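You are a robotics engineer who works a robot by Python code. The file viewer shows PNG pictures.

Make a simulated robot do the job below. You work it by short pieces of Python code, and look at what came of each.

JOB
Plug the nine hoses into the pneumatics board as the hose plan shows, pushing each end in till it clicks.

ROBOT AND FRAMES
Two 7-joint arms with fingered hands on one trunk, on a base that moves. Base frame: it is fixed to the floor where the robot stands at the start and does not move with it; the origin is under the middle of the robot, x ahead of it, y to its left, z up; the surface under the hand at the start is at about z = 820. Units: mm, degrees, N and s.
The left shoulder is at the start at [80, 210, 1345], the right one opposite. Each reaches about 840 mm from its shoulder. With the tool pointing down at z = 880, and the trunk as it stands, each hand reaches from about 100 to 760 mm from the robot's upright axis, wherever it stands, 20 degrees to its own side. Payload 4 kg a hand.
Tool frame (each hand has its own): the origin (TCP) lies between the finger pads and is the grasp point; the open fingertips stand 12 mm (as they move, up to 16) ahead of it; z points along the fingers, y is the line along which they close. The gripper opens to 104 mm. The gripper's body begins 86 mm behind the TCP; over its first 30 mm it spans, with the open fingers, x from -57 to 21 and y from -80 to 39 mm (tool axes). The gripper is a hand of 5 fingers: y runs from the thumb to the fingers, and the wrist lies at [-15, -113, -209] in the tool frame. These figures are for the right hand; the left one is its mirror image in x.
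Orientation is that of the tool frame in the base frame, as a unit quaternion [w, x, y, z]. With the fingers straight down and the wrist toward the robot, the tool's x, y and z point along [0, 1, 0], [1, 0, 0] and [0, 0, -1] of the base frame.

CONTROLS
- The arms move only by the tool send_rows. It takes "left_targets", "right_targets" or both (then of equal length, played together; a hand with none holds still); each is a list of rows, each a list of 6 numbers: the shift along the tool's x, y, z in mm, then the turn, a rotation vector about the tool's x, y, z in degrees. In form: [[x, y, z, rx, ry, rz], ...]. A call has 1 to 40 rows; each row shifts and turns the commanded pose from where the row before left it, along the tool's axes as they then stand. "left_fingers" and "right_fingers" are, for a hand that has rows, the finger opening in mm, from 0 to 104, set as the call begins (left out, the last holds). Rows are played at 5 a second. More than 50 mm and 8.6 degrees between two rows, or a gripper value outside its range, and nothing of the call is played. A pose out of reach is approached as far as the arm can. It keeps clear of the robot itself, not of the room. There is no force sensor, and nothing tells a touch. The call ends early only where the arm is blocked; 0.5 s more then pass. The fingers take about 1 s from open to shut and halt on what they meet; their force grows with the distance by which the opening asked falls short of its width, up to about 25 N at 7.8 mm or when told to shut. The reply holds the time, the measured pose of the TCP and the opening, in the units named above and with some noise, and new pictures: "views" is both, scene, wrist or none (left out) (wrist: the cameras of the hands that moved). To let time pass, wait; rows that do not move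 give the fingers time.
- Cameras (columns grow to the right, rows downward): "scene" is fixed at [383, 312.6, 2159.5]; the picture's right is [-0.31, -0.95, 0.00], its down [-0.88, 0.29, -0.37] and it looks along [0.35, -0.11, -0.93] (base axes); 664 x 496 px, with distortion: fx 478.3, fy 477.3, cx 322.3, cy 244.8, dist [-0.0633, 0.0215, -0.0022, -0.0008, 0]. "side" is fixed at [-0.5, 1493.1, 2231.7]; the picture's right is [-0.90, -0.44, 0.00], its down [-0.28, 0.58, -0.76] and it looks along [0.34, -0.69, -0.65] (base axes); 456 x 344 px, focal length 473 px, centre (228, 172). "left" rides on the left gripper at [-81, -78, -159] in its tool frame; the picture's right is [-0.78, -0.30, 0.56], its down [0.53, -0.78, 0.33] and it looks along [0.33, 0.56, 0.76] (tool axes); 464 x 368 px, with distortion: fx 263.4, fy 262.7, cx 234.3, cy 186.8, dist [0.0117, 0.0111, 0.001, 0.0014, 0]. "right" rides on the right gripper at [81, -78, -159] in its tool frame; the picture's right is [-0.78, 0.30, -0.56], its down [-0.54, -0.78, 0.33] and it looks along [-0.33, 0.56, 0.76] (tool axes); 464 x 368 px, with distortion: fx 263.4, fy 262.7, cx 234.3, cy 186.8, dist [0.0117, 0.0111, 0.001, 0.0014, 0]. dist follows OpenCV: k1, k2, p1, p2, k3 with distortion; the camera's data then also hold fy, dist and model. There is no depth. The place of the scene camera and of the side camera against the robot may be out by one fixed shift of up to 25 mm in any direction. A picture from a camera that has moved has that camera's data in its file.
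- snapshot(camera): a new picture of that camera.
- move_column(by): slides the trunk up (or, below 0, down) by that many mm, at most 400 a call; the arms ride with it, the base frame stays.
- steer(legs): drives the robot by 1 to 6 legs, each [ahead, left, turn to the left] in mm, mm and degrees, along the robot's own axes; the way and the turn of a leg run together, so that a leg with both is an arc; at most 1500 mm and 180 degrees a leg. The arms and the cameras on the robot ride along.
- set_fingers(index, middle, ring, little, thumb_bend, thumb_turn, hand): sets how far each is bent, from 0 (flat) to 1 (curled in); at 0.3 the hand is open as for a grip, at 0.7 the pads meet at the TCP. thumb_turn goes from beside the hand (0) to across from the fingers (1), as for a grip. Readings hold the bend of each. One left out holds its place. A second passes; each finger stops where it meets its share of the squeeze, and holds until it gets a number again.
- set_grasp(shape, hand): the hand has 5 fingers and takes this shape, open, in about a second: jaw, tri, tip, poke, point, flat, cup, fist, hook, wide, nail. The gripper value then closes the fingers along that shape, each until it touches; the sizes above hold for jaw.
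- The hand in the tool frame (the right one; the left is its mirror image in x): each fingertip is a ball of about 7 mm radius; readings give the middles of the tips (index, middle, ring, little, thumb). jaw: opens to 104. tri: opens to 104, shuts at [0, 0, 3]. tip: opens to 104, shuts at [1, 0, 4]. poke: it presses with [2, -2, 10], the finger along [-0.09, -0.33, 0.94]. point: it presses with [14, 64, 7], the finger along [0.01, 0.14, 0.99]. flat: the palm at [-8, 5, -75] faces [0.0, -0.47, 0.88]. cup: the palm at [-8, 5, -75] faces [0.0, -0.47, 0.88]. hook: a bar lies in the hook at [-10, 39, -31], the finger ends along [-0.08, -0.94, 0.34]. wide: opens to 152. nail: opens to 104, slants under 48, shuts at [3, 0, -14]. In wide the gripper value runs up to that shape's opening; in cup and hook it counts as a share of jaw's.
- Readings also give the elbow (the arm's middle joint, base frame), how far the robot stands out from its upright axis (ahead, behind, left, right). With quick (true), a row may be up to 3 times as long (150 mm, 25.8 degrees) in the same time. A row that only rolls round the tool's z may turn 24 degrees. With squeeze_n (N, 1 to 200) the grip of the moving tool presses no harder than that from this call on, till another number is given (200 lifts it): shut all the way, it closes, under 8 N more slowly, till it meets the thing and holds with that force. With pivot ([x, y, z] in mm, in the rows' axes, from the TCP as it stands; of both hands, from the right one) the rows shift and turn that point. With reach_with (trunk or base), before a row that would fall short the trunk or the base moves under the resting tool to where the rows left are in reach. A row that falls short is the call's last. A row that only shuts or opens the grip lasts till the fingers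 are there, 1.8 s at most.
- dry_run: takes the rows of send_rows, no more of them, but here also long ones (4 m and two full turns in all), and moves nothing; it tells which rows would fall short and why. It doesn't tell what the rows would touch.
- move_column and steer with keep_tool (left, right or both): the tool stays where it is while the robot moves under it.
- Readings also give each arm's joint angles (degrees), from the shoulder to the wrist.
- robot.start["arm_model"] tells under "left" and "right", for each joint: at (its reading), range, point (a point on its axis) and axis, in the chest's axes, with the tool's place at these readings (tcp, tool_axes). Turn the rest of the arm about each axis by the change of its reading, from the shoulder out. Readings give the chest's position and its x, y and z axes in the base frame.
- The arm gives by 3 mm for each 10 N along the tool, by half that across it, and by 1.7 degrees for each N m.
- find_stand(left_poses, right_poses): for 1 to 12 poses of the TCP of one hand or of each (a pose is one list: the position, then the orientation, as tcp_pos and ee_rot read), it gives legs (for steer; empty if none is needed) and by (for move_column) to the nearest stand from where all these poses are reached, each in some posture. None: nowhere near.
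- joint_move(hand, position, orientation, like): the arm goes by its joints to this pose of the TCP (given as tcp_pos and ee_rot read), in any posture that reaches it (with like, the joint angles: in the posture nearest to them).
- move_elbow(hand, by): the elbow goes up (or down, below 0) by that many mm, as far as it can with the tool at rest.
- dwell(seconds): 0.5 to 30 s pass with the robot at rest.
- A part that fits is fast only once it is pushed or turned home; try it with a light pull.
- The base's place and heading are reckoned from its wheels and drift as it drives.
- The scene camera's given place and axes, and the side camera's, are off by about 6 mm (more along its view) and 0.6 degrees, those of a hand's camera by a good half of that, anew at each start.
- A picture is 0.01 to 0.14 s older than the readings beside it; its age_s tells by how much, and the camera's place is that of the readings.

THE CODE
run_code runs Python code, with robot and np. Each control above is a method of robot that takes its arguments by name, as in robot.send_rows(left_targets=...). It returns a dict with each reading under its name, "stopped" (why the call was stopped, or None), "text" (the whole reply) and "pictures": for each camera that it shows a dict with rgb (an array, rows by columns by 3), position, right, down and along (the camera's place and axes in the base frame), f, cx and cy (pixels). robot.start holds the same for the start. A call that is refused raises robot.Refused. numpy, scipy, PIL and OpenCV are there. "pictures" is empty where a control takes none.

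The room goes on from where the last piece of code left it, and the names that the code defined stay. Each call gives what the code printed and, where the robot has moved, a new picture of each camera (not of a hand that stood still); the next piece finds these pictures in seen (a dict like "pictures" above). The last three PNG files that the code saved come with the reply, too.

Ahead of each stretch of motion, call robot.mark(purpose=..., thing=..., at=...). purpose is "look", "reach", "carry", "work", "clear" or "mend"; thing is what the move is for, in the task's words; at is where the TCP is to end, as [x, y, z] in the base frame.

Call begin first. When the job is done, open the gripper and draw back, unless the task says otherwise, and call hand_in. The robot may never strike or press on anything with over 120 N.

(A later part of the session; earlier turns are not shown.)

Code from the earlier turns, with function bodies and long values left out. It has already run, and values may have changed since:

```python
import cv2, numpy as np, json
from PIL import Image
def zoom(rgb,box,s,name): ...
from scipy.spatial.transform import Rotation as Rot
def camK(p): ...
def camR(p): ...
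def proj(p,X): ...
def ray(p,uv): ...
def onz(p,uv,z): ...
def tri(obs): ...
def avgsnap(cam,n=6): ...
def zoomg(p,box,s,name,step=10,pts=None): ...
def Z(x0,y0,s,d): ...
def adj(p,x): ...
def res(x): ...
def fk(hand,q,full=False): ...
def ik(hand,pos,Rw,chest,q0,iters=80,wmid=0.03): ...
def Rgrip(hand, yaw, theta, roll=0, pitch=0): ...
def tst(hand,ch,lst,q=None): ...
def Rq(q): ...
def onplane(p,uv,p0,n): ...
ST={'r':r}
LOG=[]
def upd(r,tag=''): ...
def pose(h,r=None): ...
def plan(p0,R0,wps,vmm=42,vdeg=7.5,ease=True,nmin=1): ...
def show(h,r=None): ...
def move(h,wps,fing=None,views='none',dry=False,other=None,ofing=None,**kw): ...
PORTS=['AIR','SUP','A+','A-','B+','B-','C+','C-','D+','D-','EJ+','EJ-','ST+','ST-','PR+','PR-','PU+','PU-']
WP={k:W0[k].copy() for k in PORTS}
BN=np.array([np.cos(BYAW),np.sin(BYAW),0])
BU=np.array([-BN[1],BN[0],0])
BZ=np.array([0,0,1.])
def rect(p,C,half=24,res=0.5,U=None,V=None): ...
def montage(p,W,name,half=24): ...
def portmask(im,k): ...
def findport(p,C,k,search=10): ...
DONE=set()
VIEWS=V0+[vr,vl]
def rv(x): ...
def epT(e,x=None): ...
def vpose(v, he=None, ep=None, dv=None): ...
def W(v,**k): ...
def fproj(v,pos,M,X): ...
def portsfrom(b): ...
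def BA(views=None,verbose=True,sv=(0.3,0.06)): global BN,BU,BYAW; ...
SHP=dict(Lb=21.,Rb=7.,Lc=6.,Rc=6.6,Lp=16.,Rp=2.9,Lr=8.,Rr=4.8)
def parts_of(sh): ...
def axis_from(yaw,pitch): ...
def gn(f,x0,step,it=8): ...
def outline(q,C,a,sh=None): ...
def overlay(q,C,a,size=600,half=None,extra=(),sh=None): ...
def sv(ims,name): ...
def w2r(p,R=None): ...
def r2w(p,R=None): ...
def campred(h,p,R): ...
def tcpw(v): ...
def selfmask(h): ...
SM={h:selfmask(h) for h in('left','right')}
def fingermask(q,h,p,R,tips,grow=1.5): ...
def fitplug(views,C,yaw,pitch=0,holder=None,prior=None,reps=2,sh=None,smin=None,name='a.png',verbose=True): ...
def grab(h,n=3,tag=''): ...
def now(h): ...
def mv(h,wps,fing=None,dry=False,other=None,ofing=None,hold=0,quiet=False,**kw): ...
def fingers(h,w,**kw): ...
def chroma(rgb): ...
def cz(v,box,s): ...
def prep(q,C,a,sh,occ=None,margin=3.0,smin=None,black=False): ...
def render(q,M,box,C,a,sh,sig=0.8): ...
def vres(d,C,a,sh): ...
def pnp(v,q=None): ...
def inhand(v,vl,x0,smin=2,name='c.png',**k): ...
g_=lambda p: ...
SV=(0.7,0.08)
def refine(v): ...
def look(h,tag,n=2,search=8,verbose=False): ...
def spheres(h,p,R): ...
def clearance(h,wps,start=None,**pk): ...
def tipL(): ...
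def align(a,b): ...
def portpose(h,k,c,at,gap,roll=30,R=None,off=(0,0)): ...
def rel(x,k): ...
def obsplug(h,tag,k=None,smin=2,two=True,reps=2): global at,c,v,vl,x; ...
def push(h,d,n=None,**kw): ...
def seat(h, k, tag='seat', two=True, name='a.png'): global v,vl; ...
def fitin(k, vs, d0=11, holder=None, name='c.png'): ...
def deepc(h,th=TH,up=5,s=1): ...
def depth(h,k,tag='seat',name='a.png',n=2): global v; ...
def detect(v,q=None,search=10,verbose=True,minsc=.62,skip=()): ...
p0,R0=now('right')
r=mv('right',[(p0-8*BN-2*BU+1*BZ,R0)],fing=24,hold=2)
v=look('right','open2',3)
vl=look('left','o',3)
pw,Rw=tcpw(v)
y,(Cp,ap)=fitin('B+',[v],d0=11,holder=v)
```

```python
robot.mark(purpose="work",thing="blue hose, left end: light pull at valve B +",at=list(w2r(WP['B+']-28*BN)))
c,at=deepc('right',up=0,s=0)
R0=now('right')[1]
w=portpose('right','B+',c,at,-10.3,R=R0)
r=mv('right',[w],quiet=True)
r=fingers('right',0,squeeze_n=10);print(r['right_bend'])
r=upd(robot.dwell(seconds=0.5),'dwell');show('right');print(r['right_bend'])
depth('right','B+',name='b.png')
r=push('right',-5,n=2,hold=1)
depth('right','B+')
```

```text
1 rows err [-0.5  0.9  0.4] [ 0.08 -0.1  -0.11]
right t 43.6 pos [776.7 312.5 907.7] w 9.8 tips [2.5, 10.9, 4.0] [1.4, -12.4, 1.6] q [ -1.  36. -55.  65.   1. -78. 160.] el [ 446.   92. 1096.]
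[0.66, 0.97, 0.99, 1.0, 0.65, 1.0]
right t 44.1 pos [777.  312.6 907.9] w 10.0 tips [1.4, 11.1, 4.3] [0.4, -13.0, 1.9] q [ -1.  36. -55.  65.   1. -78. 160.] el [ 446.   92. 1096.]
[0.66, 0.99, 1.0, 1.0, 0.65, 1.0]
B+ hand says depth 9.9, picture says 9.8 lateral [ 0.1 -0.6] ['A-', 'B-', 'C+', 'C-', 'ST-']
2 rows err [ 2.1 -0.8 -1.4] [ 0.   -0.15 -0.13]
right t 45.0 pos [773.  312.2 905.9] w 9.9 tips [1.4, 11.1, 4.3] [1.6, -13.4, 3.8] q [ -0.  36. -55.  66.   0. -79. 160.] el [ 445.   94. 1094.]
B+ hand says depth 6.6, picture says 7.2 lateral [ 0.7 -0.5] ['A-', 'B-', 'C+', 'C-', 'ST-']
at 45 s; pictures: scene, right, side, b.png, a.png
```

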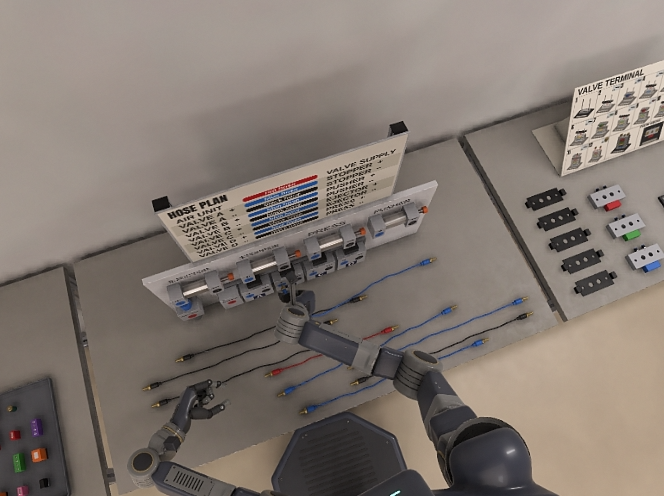

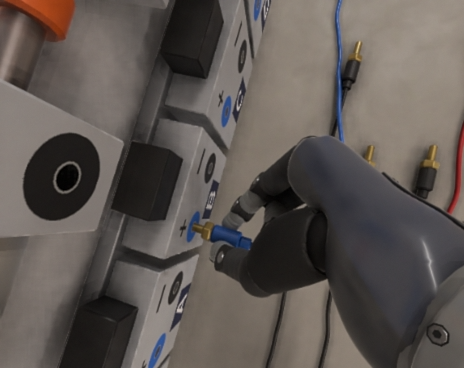

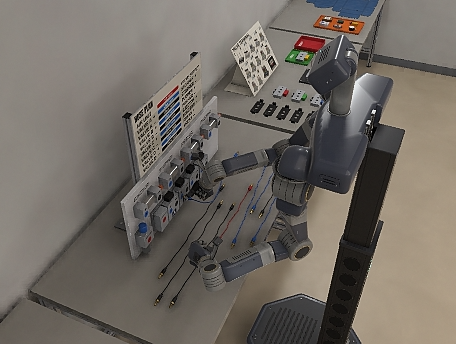

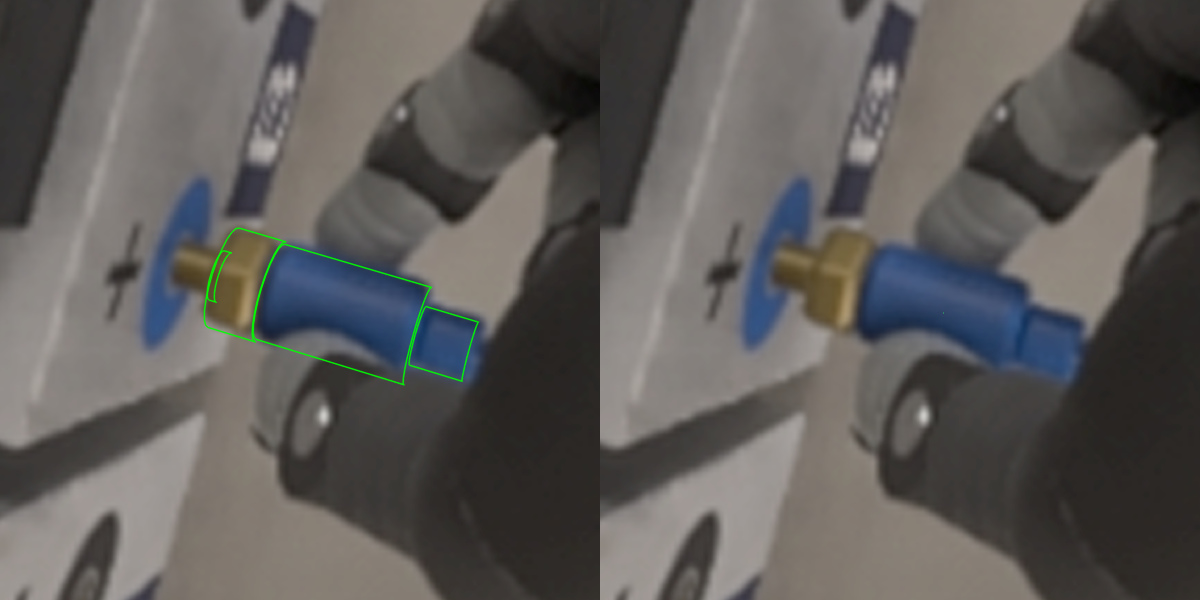

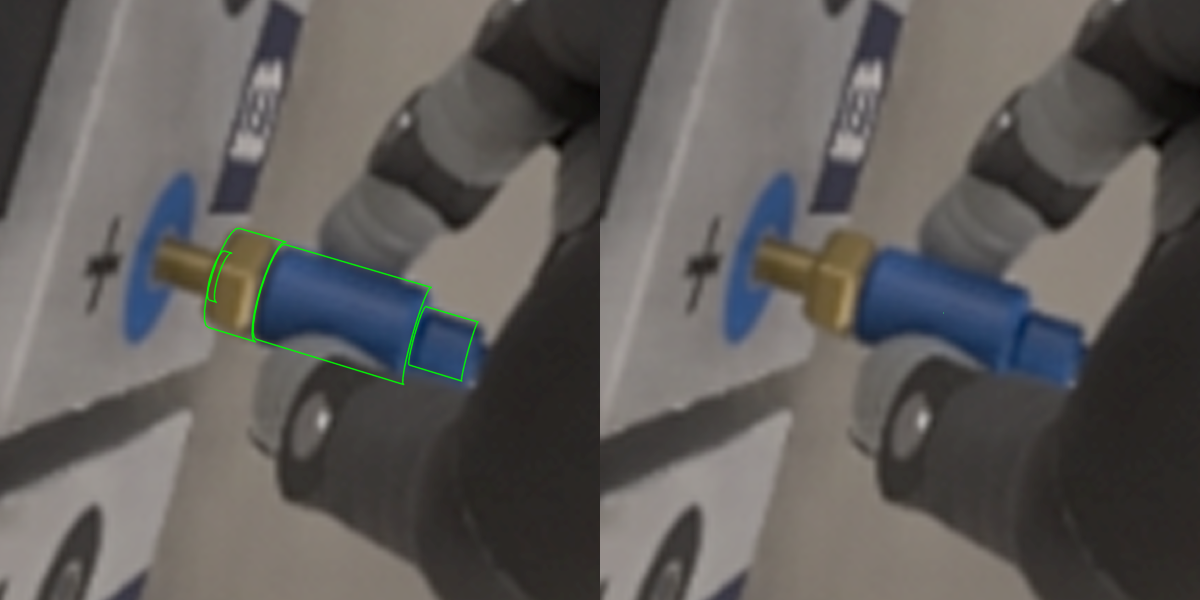

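```python
robot.mark(purpose="work",thing="blue hose, left end, home in valve B +",at=list(w2r(WP['B+']-17*BN)))
r=push('right',11,n=3,hold=1,fing=0,squeeze_n=18);print(r['right_bend'])
depth('right','B+')
```

```text
3 rows err [-6.7 -2.5 -1.8] [-0.01  0.37 -0.15]
right t 45.9 pos [776.9 311.6 905.6] w 9.5 tips [1.0, 10.0, 4.1] [-1.4, -11.8, 1.8] q [ -1.  37. -54.  64.   1. -78. 159.] el [ 449.   95. 1099.]
[0.67, 1.0, 1.0, 1.0, 0.65, 1.0]
B+ hand says depth 10.6, picture says 8.6 lateral [ 0.2 -2. ] ['A-', 'B-', 'C+', 'C-', 'ST-']
at 46 s; pictures: scene, right, side, a.png
```

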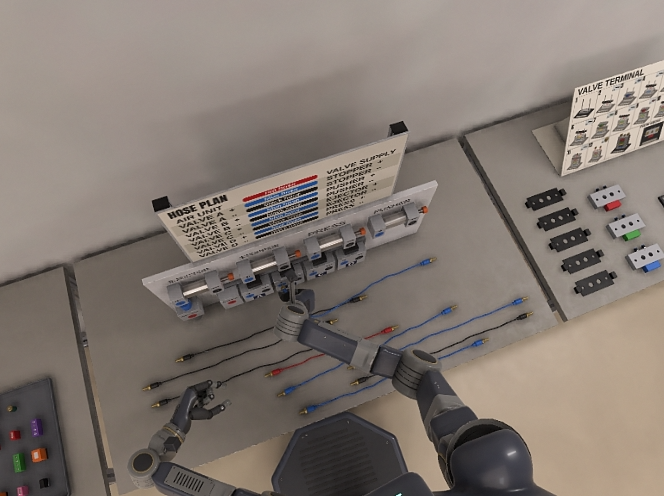

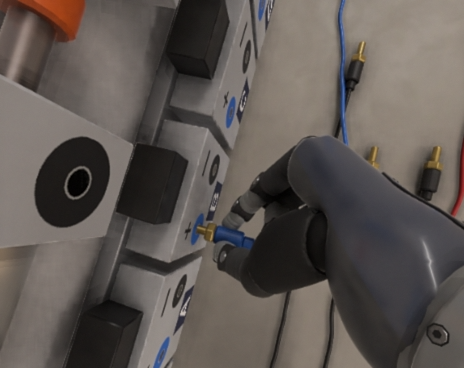

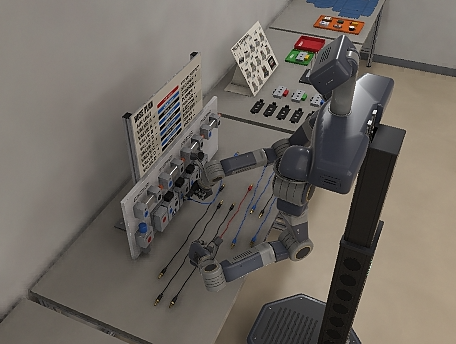

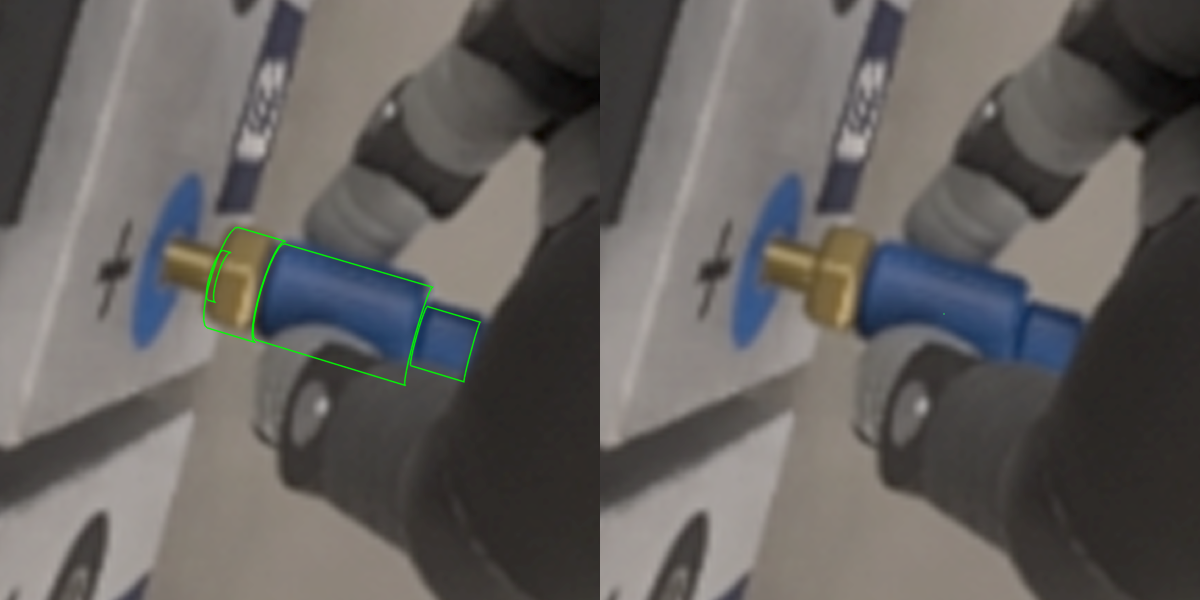

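```python
vl=look('left','o',4)
y,(Cp,ap)=fitin('B+',[v],d0=8.6,holder=v);pw,Rw=tcpw(v);print(Rw.T@(Cp-pw))
C0=WP['B+']+BN*(y[0]-tipL())
sv([overlay(W(vl),C0,BN,700,extra=pw+v['tips']@Rw.T),overlay(W(vl),C0,BN,700,sh={k:1e-3 for k in SHP})],'b.png')
for tag,l in LOG[-9:]: print(tag,l['t'],l['right_tcp_pos'],np.round(np.degrees(Rot.from_matrix(Rq(l['right_ee_rot'])@Rq(LOG[-6][1]['right_ee_rot']).T).as_rotvec()),2),l['right_gripper_width'],l['right_fingertips'][0],l['right_fingertips'][4])
```

```text
B+ depth 8.6 yaw 3.1 pitch 0.5 [ 0.1 -0.5] sd [0.2 0.4 1.4]
[-0.55146194 -0.01951524  1.0263444 ]
fingers 38.0 [773.8, 316.2, 902.8] [-0.01  0.24  0.06] 10.4 [4.2, 10.8, 3.6] [0.2, -8.2, 1.2]
move right 38.9 [777.3, 316.7, 901.6] [-0.22  0.36  0.03] 7.8 [1.3, 9.0, 2.4] [-4.7, -7.5, 1.8]
move right 40.0 [777.4, 318.8, 900.0] [-0.08  0.84  0.08] 6.3 [7.3, 10.4, 4.4] [-3.5, -3.5, 1.2]
move right 41.7 [773.9, 316.0, 907.1] [0. 0. 0.] 24.6 [0.4, 18.8, 4.5] [-0.4, -20.4, 3.4]
move right 42.1 [775.9, 314.0, 908.3] [-0.03 -0.03  0.11] 24.6 [0.4, 18.8, 4.5] [-0.4, -20.4, 3.4]
fingers 43.6 [776.7, 312.5, 907.7] [0. 0. 0.] 9.8 [2.5, 10.9, 4.0] [1.4, -12.4, 1.6]
dwell 44.1 [777.0, 312.6, 907.9] [0. 0. 0.] 10.0 [1.4, 11.1, 4.3] [0.4, -13.0, 1.9]
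move right 45.0 [773.0, 312.2, 905.9] [-0.15 -0.13  0.04] 9.9 [1.4, 11.1, 4.3] [1.6, -13.4, 3.8]
move right 45.9 [776.9, 311.6, 905.6] [-0.12  0.25  0.03] 9.5 [1.0, 10.0, 4.1] [-1.4, -11.8, 1.8]
at 46 s; pictures: c.png, b.png
```

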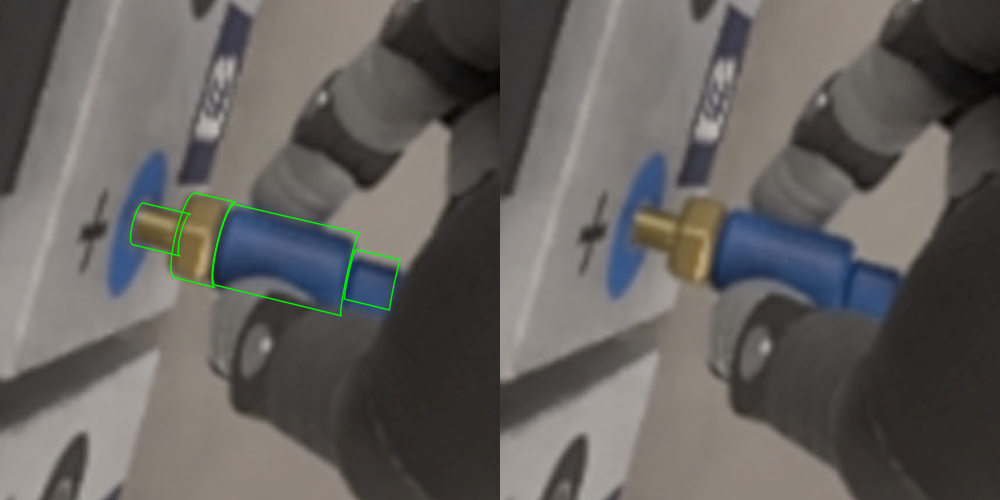

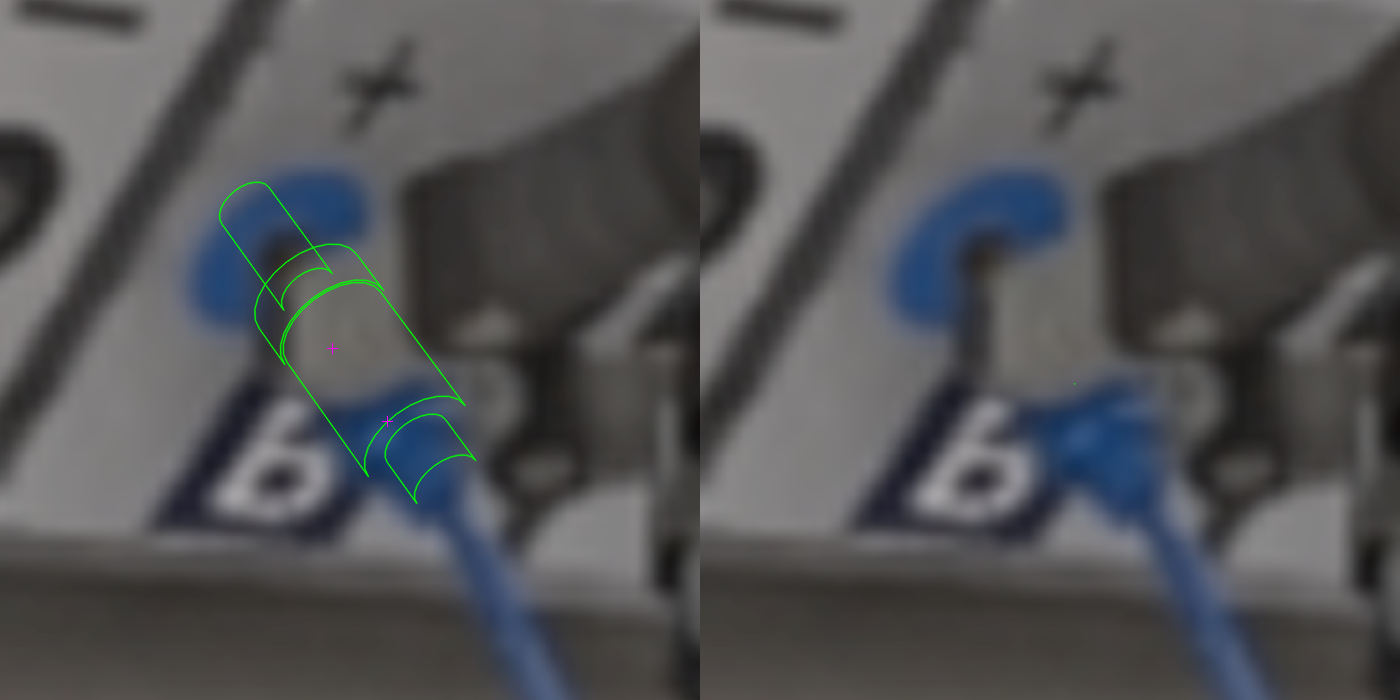

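```python
def nudge(h,n=0,u=0,z=0,hold=1,**kw):
    p0,R0=now(h);return mv(h,[(p0+BN*n+BU*u+BZ*z,R0)],ease=False,hold=hold,**kw)
def chk(h,k,d0=None):
    global y,vl
    o='left' if h=='right' else 'right'
    d0_,d=depth(h,k,name='a.png');pw,Rw=tcpw(v)
    y,(Cp,ap)=fitin(k,[v],d0=d,holder=v,name=None);print('plug in tool',np.round(Rw.T@(Cp-pw),1))
    vl=look(o,'o',3);C0=WP[k]+BN*(d-tipL())
    sv([overlay(W(v),C0,BN,600,sh=dict(SHP,Lp=1)),overlay(W(vl),C0,BN,600,sh=dict(SHP,Lp=1))],'a.png')
r=nudge('right',0,0.5,2)
chk('right','B+')
```

```text
1 rows err [ 0.8 -2.2  0.3] [-0.04  0.08 -0.1 ]
right t 46.4 pos [777.4 311.6 908.2] w 9.6 tips [1.0, 10.0, 4.1] [-1.4, -11.8, 1.8] q [ -2.  37. -54.  64.   1. -78. 159.] el [ 455.   98. 1099.]
B+ hand says depth 11.1, picture says 8.8 lateral [ 0.2 -1.4] ['A-', 'B-', 'C+', 'C-', 'ST-']
B+ depth 8.8 yaw 2.7 pitch 0.5 [-0.  -0.5] sd [0.2 0.4 1.5]
plug in tool [-1.2  0.2  1.2]
at 46 s; pictures: scene, side, a.png
```

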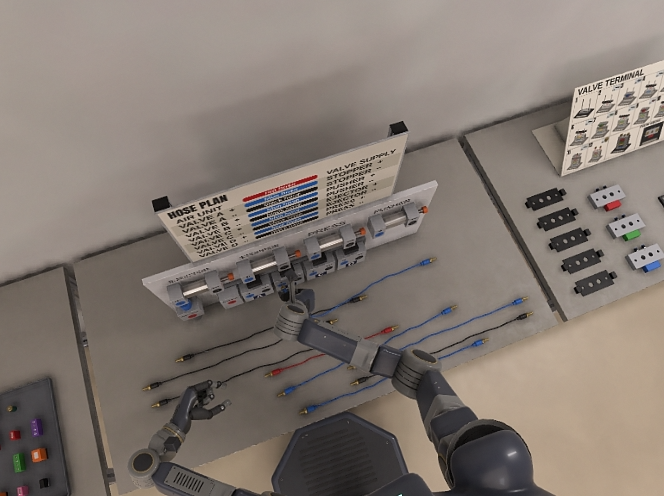

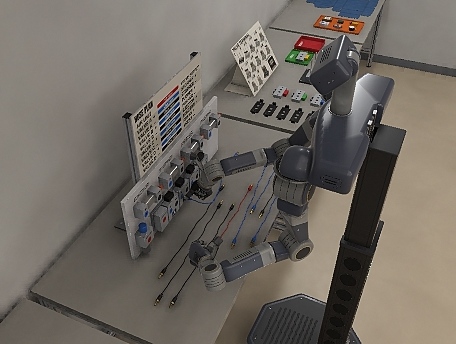

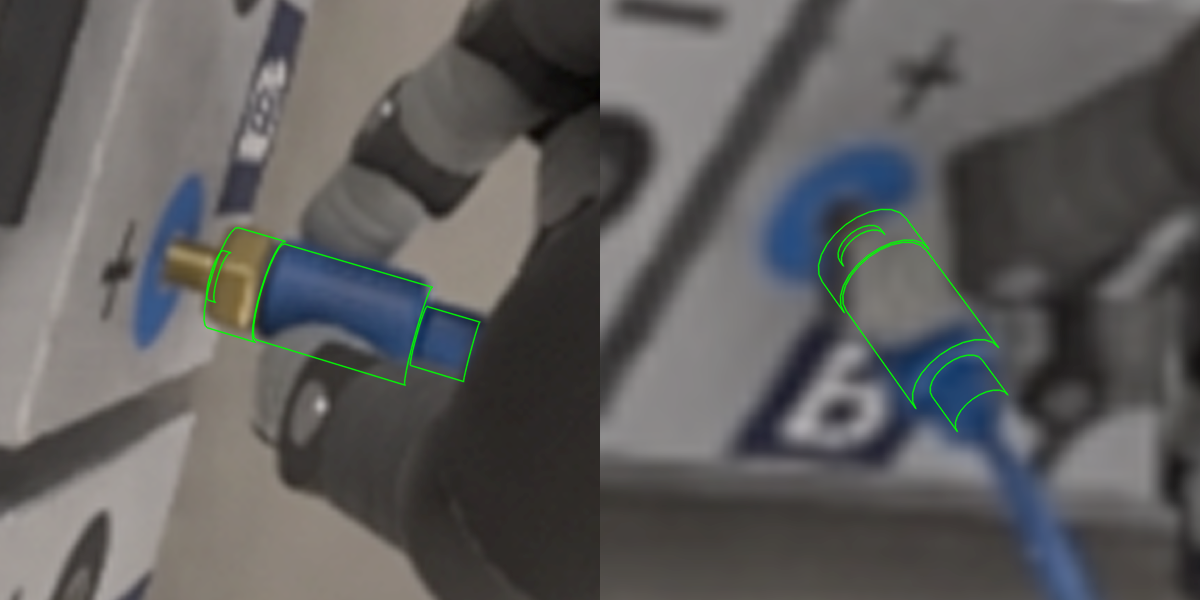

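```python
r=nudge('right',0,1.5,3)
chk('right','B+')
```

```text
1 rows err [ 0.  -1.  -0.7] [ 0.15  0.11 -0.25]
right t 47.0 pos [777.1 313.8 908.9] w 9.6 tips [0.9, 11.0, 4.0] [-0.1, -11.5, 2.2] q [ -2.  37. -54.  64.   1. -79. 159.] el [ 449.   99. 1096.]
B+ hand says depth 12.1, picture says 10.6 lateral [0.9 0.4] ['A-', 'B-', 'C+', 'C-', 'ST-']
B+ depth 10.0 yaw 1.7 pitch -4.2 [ 0.  -0.4] sd [0.3 0.5 1.7]
plug in tool [-0.8  0.2  1.2]
at 47 s; pictures: scene, side, a.png
```

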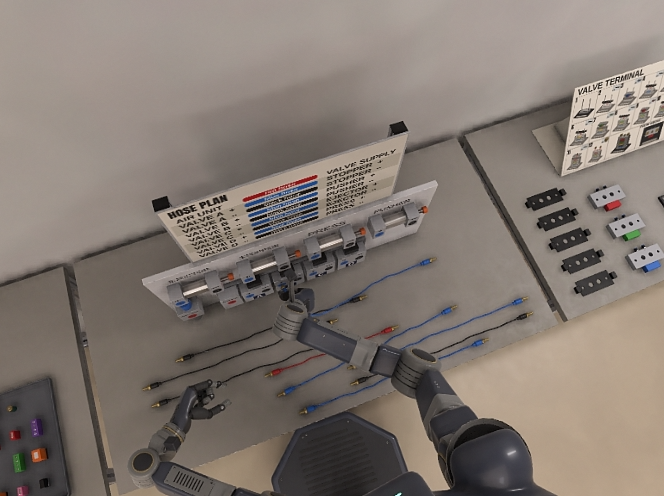

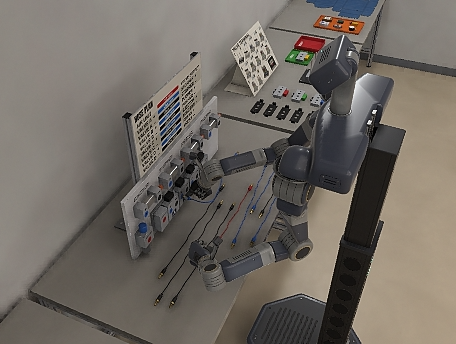

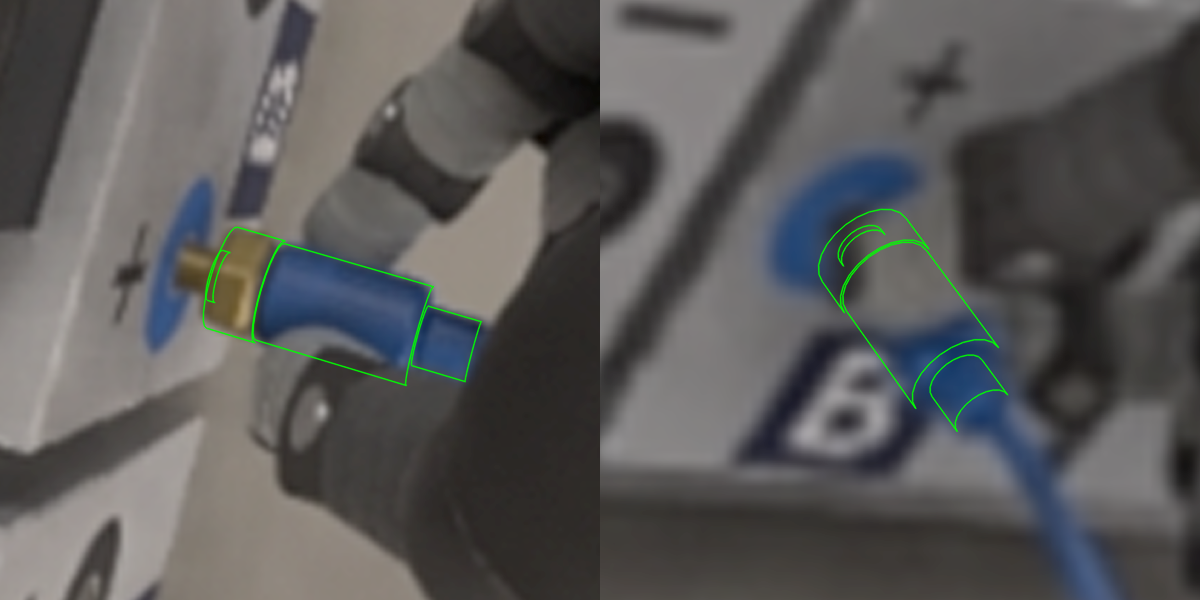

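```python
r=nudge('right',4,1.2,3.5)
chk('right','B+')
```

```text
1 rows err [ 1.6 -5.5  3.4] [ 0.07 -0.35 -0.24]
right t 47.9 pos [783.7 309.8 915.3] w 6.1 tips [2.0, 6.4, 2.6] [3.0, -4.9, 0.3] q [ -2.  38. -54.  64.   2. -79. 159.] el [ 455.   97. 1101.]
B+ hand says depth 17.4, picture says 18.6 lateral [-1.4  7. ] ['A-', 'B-', 'C-', 'ST-']
B+ depth 10.9 yaw 8.3 pitch -49.9 [ 0.  -0.2] sd [0.7 1.5 1.5]
plug in tool [ 6.4 -5.1 -2.9]
at 48 s; pictures: scene, right, side, a.png
```

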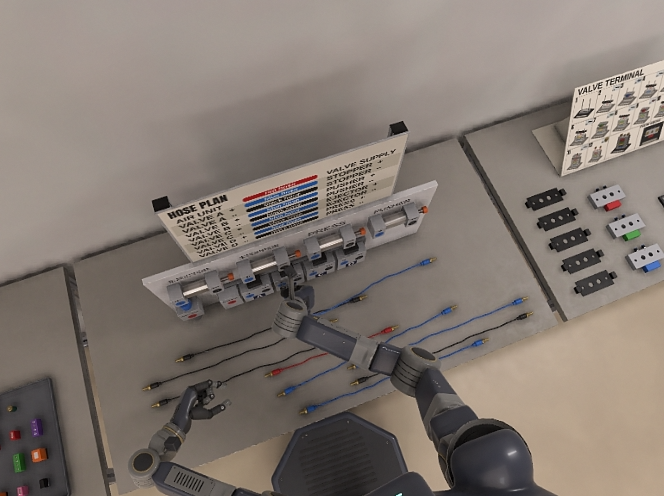

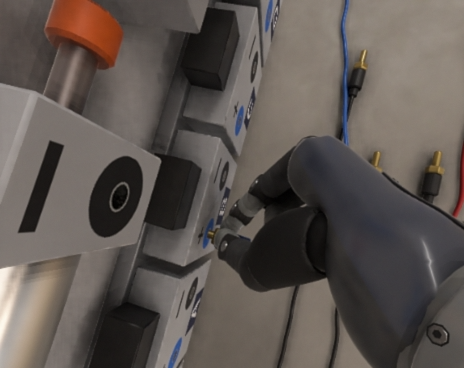

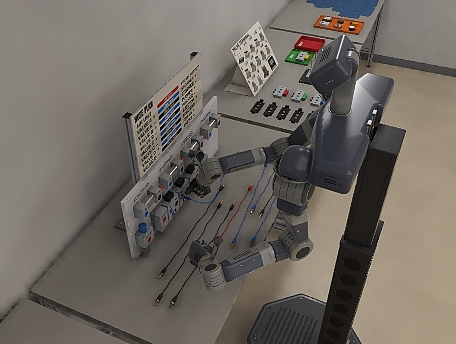

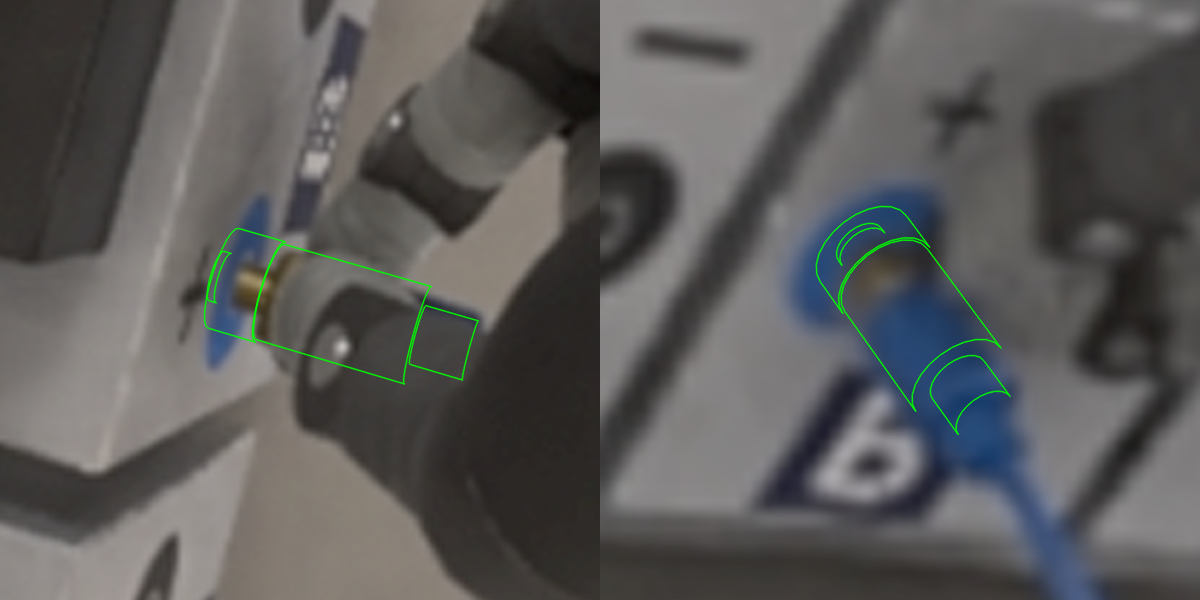

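```python
def Jpos(h,q):
    p,R,pts,axs=fk(h,q,True);return np.cross(axs,p-pts).T/1000,axs.T
qj=ST['r']['right_joint angles'];J,Jw=Jpos('right',qj)
print(qj);print(np.round(J,3))
for cc in ([1,1,1,1,1,1,1],[1,1,1,1,3,3,3],[1,1,2,2,5,5,5],[1,1,1,1,0,0,0]):
    Cm=J@np.diag(cc)@J.T;print(cc,np.round(Cm[:,0]/Cm[0,0],2),np.round(np.diag(Cm),2),np.round(np.degrees(Jw@np.diag(cc)@J.T)[:,0]/Cm[0,0]/1000,3))
for tag,l in LOG[-9:]: print(tag,l['t'],l['right_tcp_pos'],l['right_joint angles'],l['chest position'],l['chest axes'][0],l['robot x, y, heading'])
zoomg(g_(vl),(230,0,464,160),5,'b.png',20)
```

```text
[-1.7, 38.2, -53.6, 63.8, 1.6, -79.1, 158.8]
[[ 0.205  0.428  0.153 -0.002 -0.147  0.122  0.025]
 [-0.503  0.012 -0.13   0.283  0.13   0.193 -0.023]
 [-0.     0.509  0.118  0.328 -0.107  0.069  0.018]]
[1, 1, 1, 1, 1, 1, 1] [ 1.   -0.4   0.91] [0.29 0.4  0.4 ] [ 0.02  -0.122 -0.058]
[1, 1, 1, 1, 3, 3, 3] [ 1.   -0.3   0.86] [0.36 0.51 0.43] [ 0.014 -0.156 -0.034]
[1, 1, 2, 2, 5, 5, 5] [ 1.   -0.26  0.82] [0.46 0.72 0.59] [ 0.021 -0.168 -0.032]
[1, 1, 1, 1, 0, 0, 0] [ 1.   -0.48  0.95] [0.25 0.35 0.38] [ 0.025 -0.098 -0.075]
move right 41.7 [773.9, 316.0, 907.1] [-1.5, 36.8, -55.0, 64.6, 0.8, -78.3, 160.2] [203.5, 319.6, 1345.2] [1.0, -0.0062, -0.0021] [199.1, 317.7, -0.5]
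move right 42.1 [775.9, 314.0, 908.3] [-0.8, 36.6, -55.0, 65.1, 0.7, -78.4, 159.6] [203.3, 319.4, 1345.2] [1.0, -0.0062, -0.002] [199.2, 317.8, -0.5]
fingers 43.6 [776.7, 312.5, 907.7] [-0.7, 36.5, -55.0, 65.2, 0.7, -78.4, 159.6] [203.4, 319.5, 1345.2] [1.0, -0.0062, -0.002] [199.2, 317.7, -0.5]
dwell 44.1 [777.0, 312.6, 907.9] [-0.7, 36.5, -55.0, 65.2, 0.6, -78.4, 159.6] [203.5, 319.5, 1345.2] [1.0, -0.0062, -0.0021] [199.2, 317.8, -0.5]
move right 45.0 [773.0, 312.2, 905.9] [-0.4, 35.8, -55.2, 66.2, 0.0, -78.7, 159.8] [204.0, 319.5, 1345.2] [1.0, -0.0062, -0.0024] [199.2, 317.8, -0.5]
move right 45.9 [776.9, 311.6, 905.6] [-1.3, 36.9, -54.5, 64.0, 1.0, -78.0, 159.4] [200.5, 318.3, 1344.7] [1.0, -0.0063, -0.0003] [199.0, 317.7, -0.5]
move right 46.4 [777.4, 311.6, 908.2] [-1.5, 37.2, -54.3, 63.8, 1.2, -78.1, 159.2] [200.4, 318.2, 1344.6] [1.0, -0.0063, -0.0002] [199.0, 317.7, -0.5]
move right 47.0 [777.1, 313.8, 908.9] [-1.7, 37.4, -54.1, 64.0, 1.3, -78.7, 159.3] [201.8, 319.6, 1345.3] [1.0, -0.0063, -0.0012] [199.2, 317.7, -0.5]
move right 47.9 [783.7, 309.8, 915.3] [-1.7, 38.2, -53.6, 63.8, 1.6, -79.1, 158.8] [200.8, 317.6, 1345.5] [1.0, -0.0066, -0.0009] [199.2, 317.7, -0.5]
at 48 s; pictures: b.png
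```

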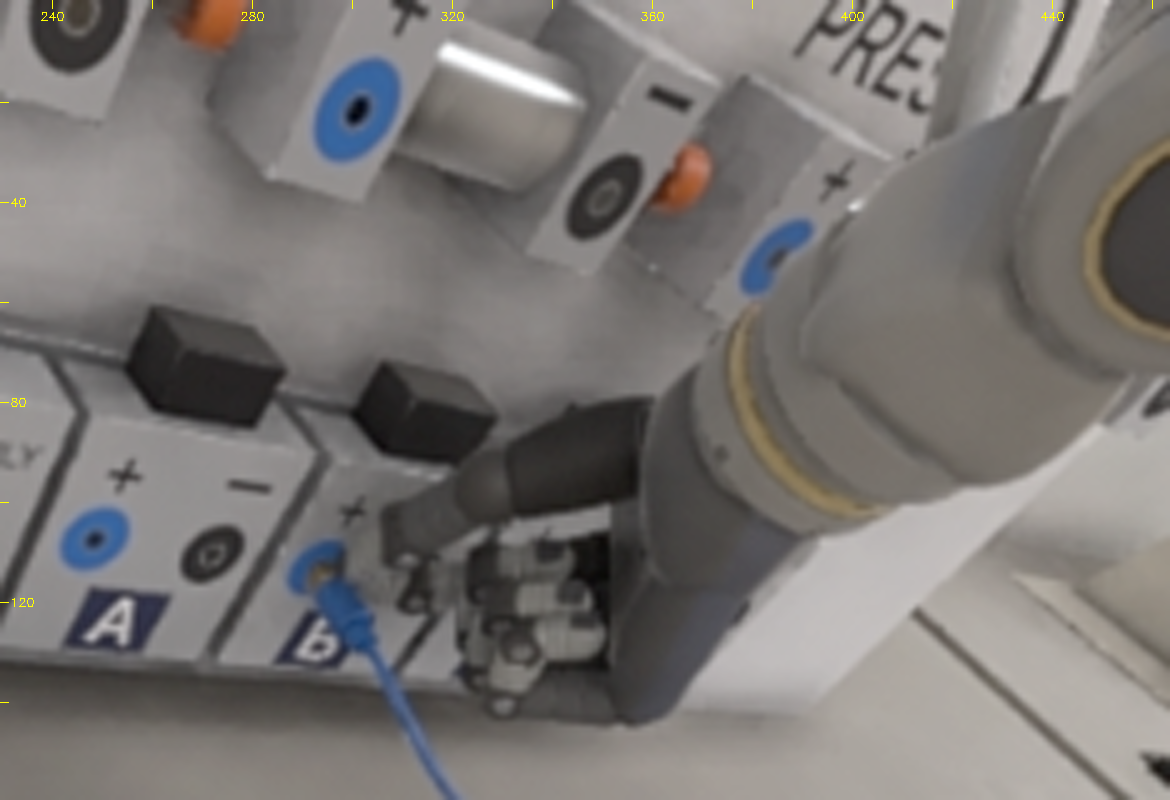

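```python
for tag,l in LOG[2:22]: print(tag,l['t'],l['right_tcp_pos'],l['chest position'],l['chest axes'][0][2],l['chest axes'][1][2])
robot.mark(purpose="mend",thing="blue hose, left end: tips behind its shoulder",at=list(w2r(WP['B+']-40*BN)))
r=fingers('right',22)
v=look('right','open3',2);pw,Rw=tcpw(v)
y,(Cp,ap)=fitin('B+',[v],d0=10.4,holder=v,name=None);print(ST['r']['chest position'])
c,at=deepc('right',up=0.3,s=16.5)
w=portpose('right','B+',c,at,-10.4,R=Rw)
r=mv('right',[w],vmm=10,ease=False,hold=1)
v=look('right','behind',2);pw,Rw=tcpw(v);print(pw-w[0])
y,(Cp,ap)=fitin('B+',[v],d0=10.4,holder=v);print(Rw.T@(Cp-pw),c)
```

```text
move right 8.3 [699.2, 374.9, 961.0] [203.5, 319.9, 1345.3] -0.0022 -0.001
move right 12.1 [738.5, 384.2, 849.7] [203.2, 319.3, 1345.1] -0.002 -0.0003
move right 13.6 [737.5, 384.8, 832.1] [202.7, 319.1, 1345.1] -0.0016 -0.0001
move right 14.3 [736.4, 385.0, 829.3] [200.9, 318.7, 1344.5] -0.0007 0.0
move right 15.3 [737.9, 384.5, 830.9] [201.2, 319.4, 1344.8] -0.0016 -0.0001
move right 16.9 [727.8, 385.5, 863.0] [201.7, 319.6, 1344.5] -0.002 -0.0003
move right 17.9 [735.1, 385.3, 840.2] [201.7, 319.6, 1344.5] -0.002 -0.0003
fingers 19.0 [735.1, 385.3, 840.3] [201.7, 319.7, 1344.5] -0.002 -0.0003
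move right 19.9 [735.1, 384.4, 833.3] [201.0, 319.2, 1344.6] -0.0015 0.0
fingers 21.4 [733.8, 385.6, 832.7] [201.1, 319.3, 1346.0] -0.001 0.0
move right 22.5 [733.2, 384.9, 860.0] [203.1, 319.0, 1343.8] -0.0021 -0.0003
move right 23.9 [744.9, 385.3, 831.7] [203.0, 319.1, 1343.9] -0.002 -0.0004
move right 24.6 [744.1, 386.3, 832.9] [202.0, 318.3, 1344.3] -0.0015 -0.0002
move right 25.3 [742.5, 384.8, 832.1] [203.0, 318.4, 1344.0] -0.0021 -0.0004
fingers 26.0 [740.2, 384.8, 832.6] [202.8, 318.8, 1343.4] -0.0016 -0.0002
dwell 26.6 [741.0, 385.1, 830.4] [203.3, 318.6, 1344.8] -0.002 -0.0003
move right 27.5 [742.0, 384.0, 843.7] [202.9, 319.5, 1345.9] -0.0021 -0.0003
move right 30.9 [757.9, 309.4, 909.3] [202.8, 319.8, 1345.7] -0.002 -0.0006
move right 32.2 [772.4, 310.6, 910.2] [201.6, 320.4, 1344.7] -0.0013 -0.0004
move right 33.4 [782.9, 309.4, 913.0] [201.0, 319.0, 1345.6] -0.0008 -0.0001
right t 49.2 pos [785.8 315.4 914.9] w 23.9 tips [0.2, 18.5, 3.7] [0.0, -18.9, 3.3] q [ -2.  38. -54.  64.   2. -78. 159.] el [ 455.  100. 1104.]
B+ depth 11.1 yaw -4.5 pitch 0.2 [-1. -1.] sd [0.1 0.3 1. ]
[202.7, 319.6, 1345.0]
3 rows err [ 1.1 -1.2 -0.6] [ 0.1  -0.1  -0.11]
right t 50.3 pos [761.1 311.4 907.1] w 24.1 tips [0.2, 18.5, 3.7] [0.0, -18.9, 3.3] q [  0.  34. -55.  69.  -1. -80. 160.] el [ 434.   92. 1091.]
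[1.26360899 0.83763982 0.10922508]
B+ depth 11.8 yaw -0.9 pitch 6.2 [ 0.  -0.8] sd [0.1 0.2 0.6]
[12.36134253  1.25633116 15.02284996] [13.68808166 -0.7        12.81826559]
at 50 s; pictures: scene, right, side, c.png
```

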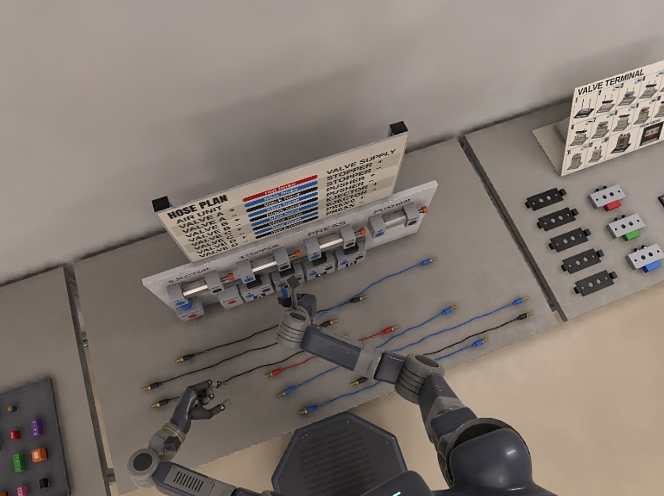

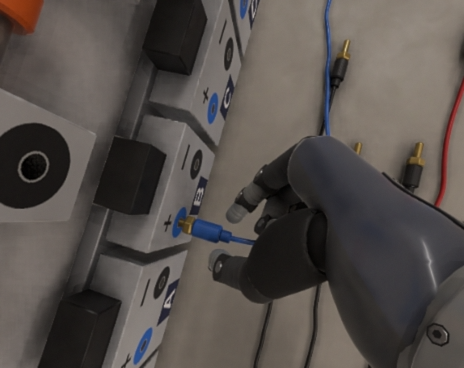

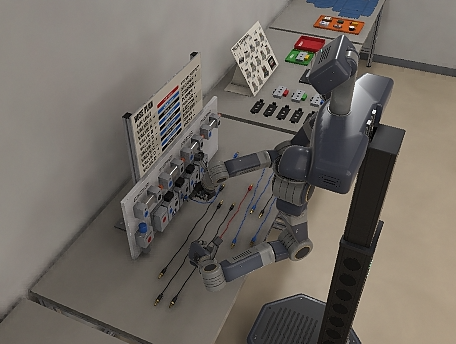

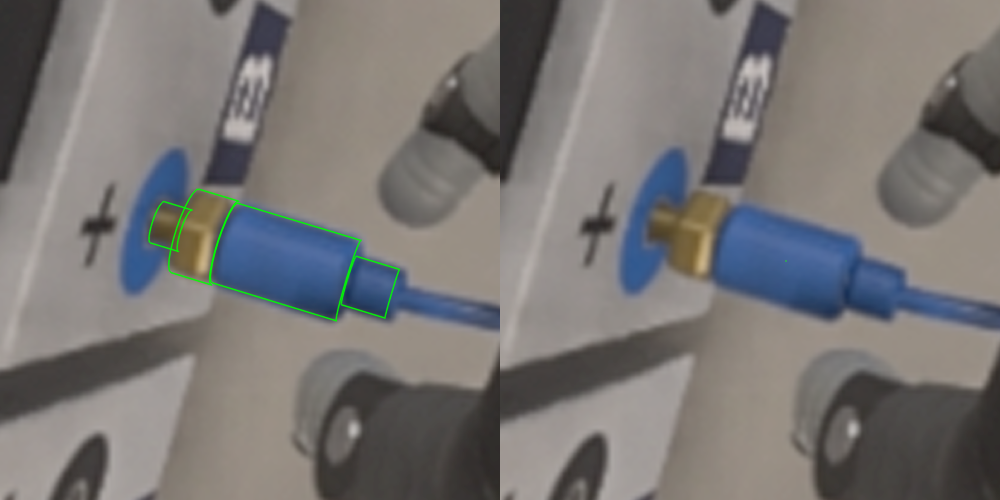

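```python
def fingermask(q,h,p,R,tips,grow=1.5):
    m=np.zeros(q['rgb'].shape[:2],np.uint8);s=1 if h=='right' else -1
    chains=[[(tips[4],7.8),(tips[4]+[0,-1,-10],9),(tips[4]+[0,-2,-20],11),(tips[4]+[-1*s,-8,-48],12),(np.array([0,-34,-95.]),17)],[(tips[0],6.8),(tips[0]+[0,2,-18],8.5),(tips[0]+[2*s,12,-42],9.5),(np.array([6*s,28,-80.]),12)]]
    for ch in chains:
        for (A,ra),(B,rb) in zip(ch[:-1],ch[1:]):
            for t_ in np.linspace(0,1,8):
                X=p+R@(A+(B-A)*t_);uv=proj(q,X)[0];z=(X-q['position'])@q['along']
                if z>20 and np.abs(uv).max()<2000: cv2.circle(m,tuple(int(u) for u in np.round(uv*16)),int(16*((ra+(rb-ra)*t_)*q['f']/z+grow)),1,-1,8,4)
    return m>0
vl=look('left','o',4)
y,(Cp,ap)=fitin('B+',[v,vl],d0=11.5,holder=v);print(Rw.T@(Cp-16*ap-pw),(v['tips'][0]+v['tips'][4])/2)
C0=WP['B+']+BN*(y[0]-tipL())
sv([overlay(W(vl),C0,BN,700,extra=pw+v['tips']@Rw.T),overlay(W(vl),C0,BN,700,sh={k:1e-3 for k in SHP})],'b.png')
```

```text
B+ depth 11.7 yaw -1.0 pitch 6.3 [ 0.  -0.6] sd [0.1 0.2 0.7]
[-1.5876195   1.86508621  7.15726309] [ 0.1 -0.2  3.5]
at 50 s; pictures: c.png, b.png
```

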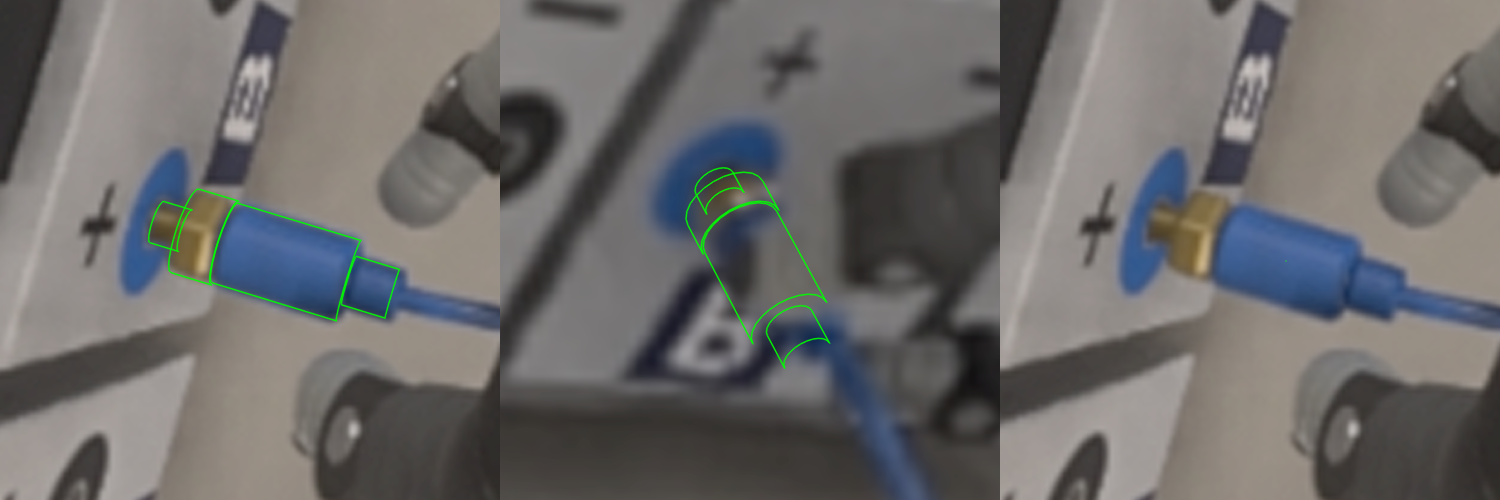

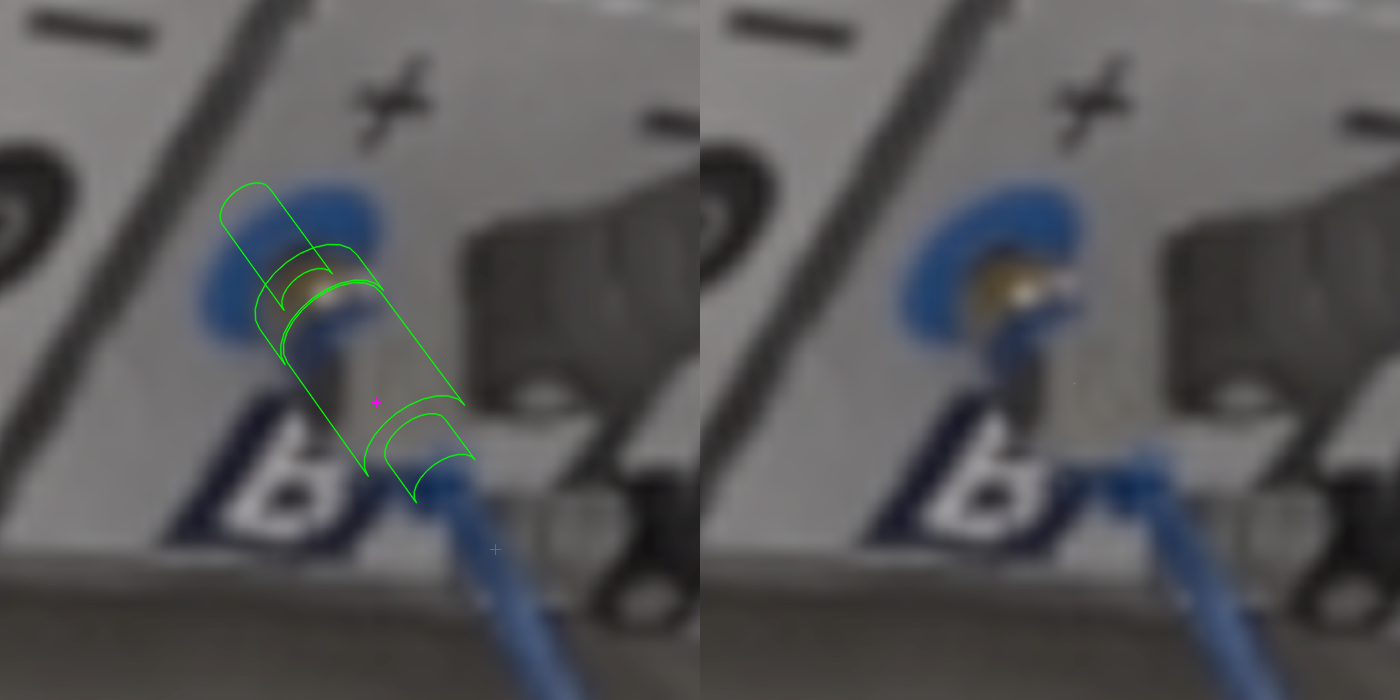

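```python
robot.mark(purpose="work",thing="blue hose, left end, home in valve B +",at=list(w2r(WP['B+']-33*BN)))
def gauge(ref):
    r=ST['r'];print('tilt x1e4: %.0f  side %.0f'%((r['chest axes'][0][2]-ref[0][2])*1e4,(r['chest axes'][1][2]-ref[1][2])*1e4),r['chest position'])
REF=ST['r']['chest axes']
r=nudge('right',0,-0.7,0,fing=0,squeeze_n=12,hold=4);print(r['right_bend']);gauge(REF)
chk('right','B+')
Image.open('a.png').save('b.png')
r=mv('right',[(now('right')[0]+BN*8+BZ*3.5,now('right')[1])],vmm=3.2,ease=False,hold=1);gauge(REF)
chk('right','B+')
```

```text
1 rows err [ 0.1 -2.4 -0.5] [ 0.06 -0.01 -0.1 ]
right t 52.3 pos [761.3 310.4 907.3] w 5.3 tips [1.8, 8.2, 4.8] [-0.7, -11.1, 3.2] q [  0.  34. -55.  69.  -2. -80. 160.] el [ 436.   90. 1086.]
[0.69, 0.98, 1.0, 1.0, 0.67, 1.0]
tilt x1e4: 0  side 1 [202.6, 319.4, 1345.0]
B+ hand says depth 10.9, picture says 10.6 lateral [ 0.  -0.4] ['A+', 'A-', 'B-', 'C+', 'C-']
B+ depth 11.4 yaw -0.6 pitch 3.9 [ 0.2 -0.5] sd [0.2 0.3 1.2]
plug in tool [13.2 -0.3 14.5]
3 rows err [-6.  -2.4  0.4] [-0.17  0.5  -0.11]
right t 53.4 pos [762.4 310.6 911.1] w 2.9 tips [1.8, 8.2, 4.8] [-1.7, -8.9, 2.6] q [ -0.  35. -54.  68.  -0. -80. 159.] el [ 439.   90. 1094.]
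tilt x1e4: 17  side 5 [200.2, 317.9, 1345.1]
B+ hand says depth 12.7, picture says 11.4 lateral [-0.6  2.1] ['A+', 'A-', 'B-', 'C+', 'C-']
B+ depth 11.6 yaw 1.1 pitch 0.6 [ 0.  -0.4] sd [0.2 0.3 1.1]
plug in tool [11.5  0.4 14.2]
at 53 s; pictures: scene, right, side, b.png, a.png
```

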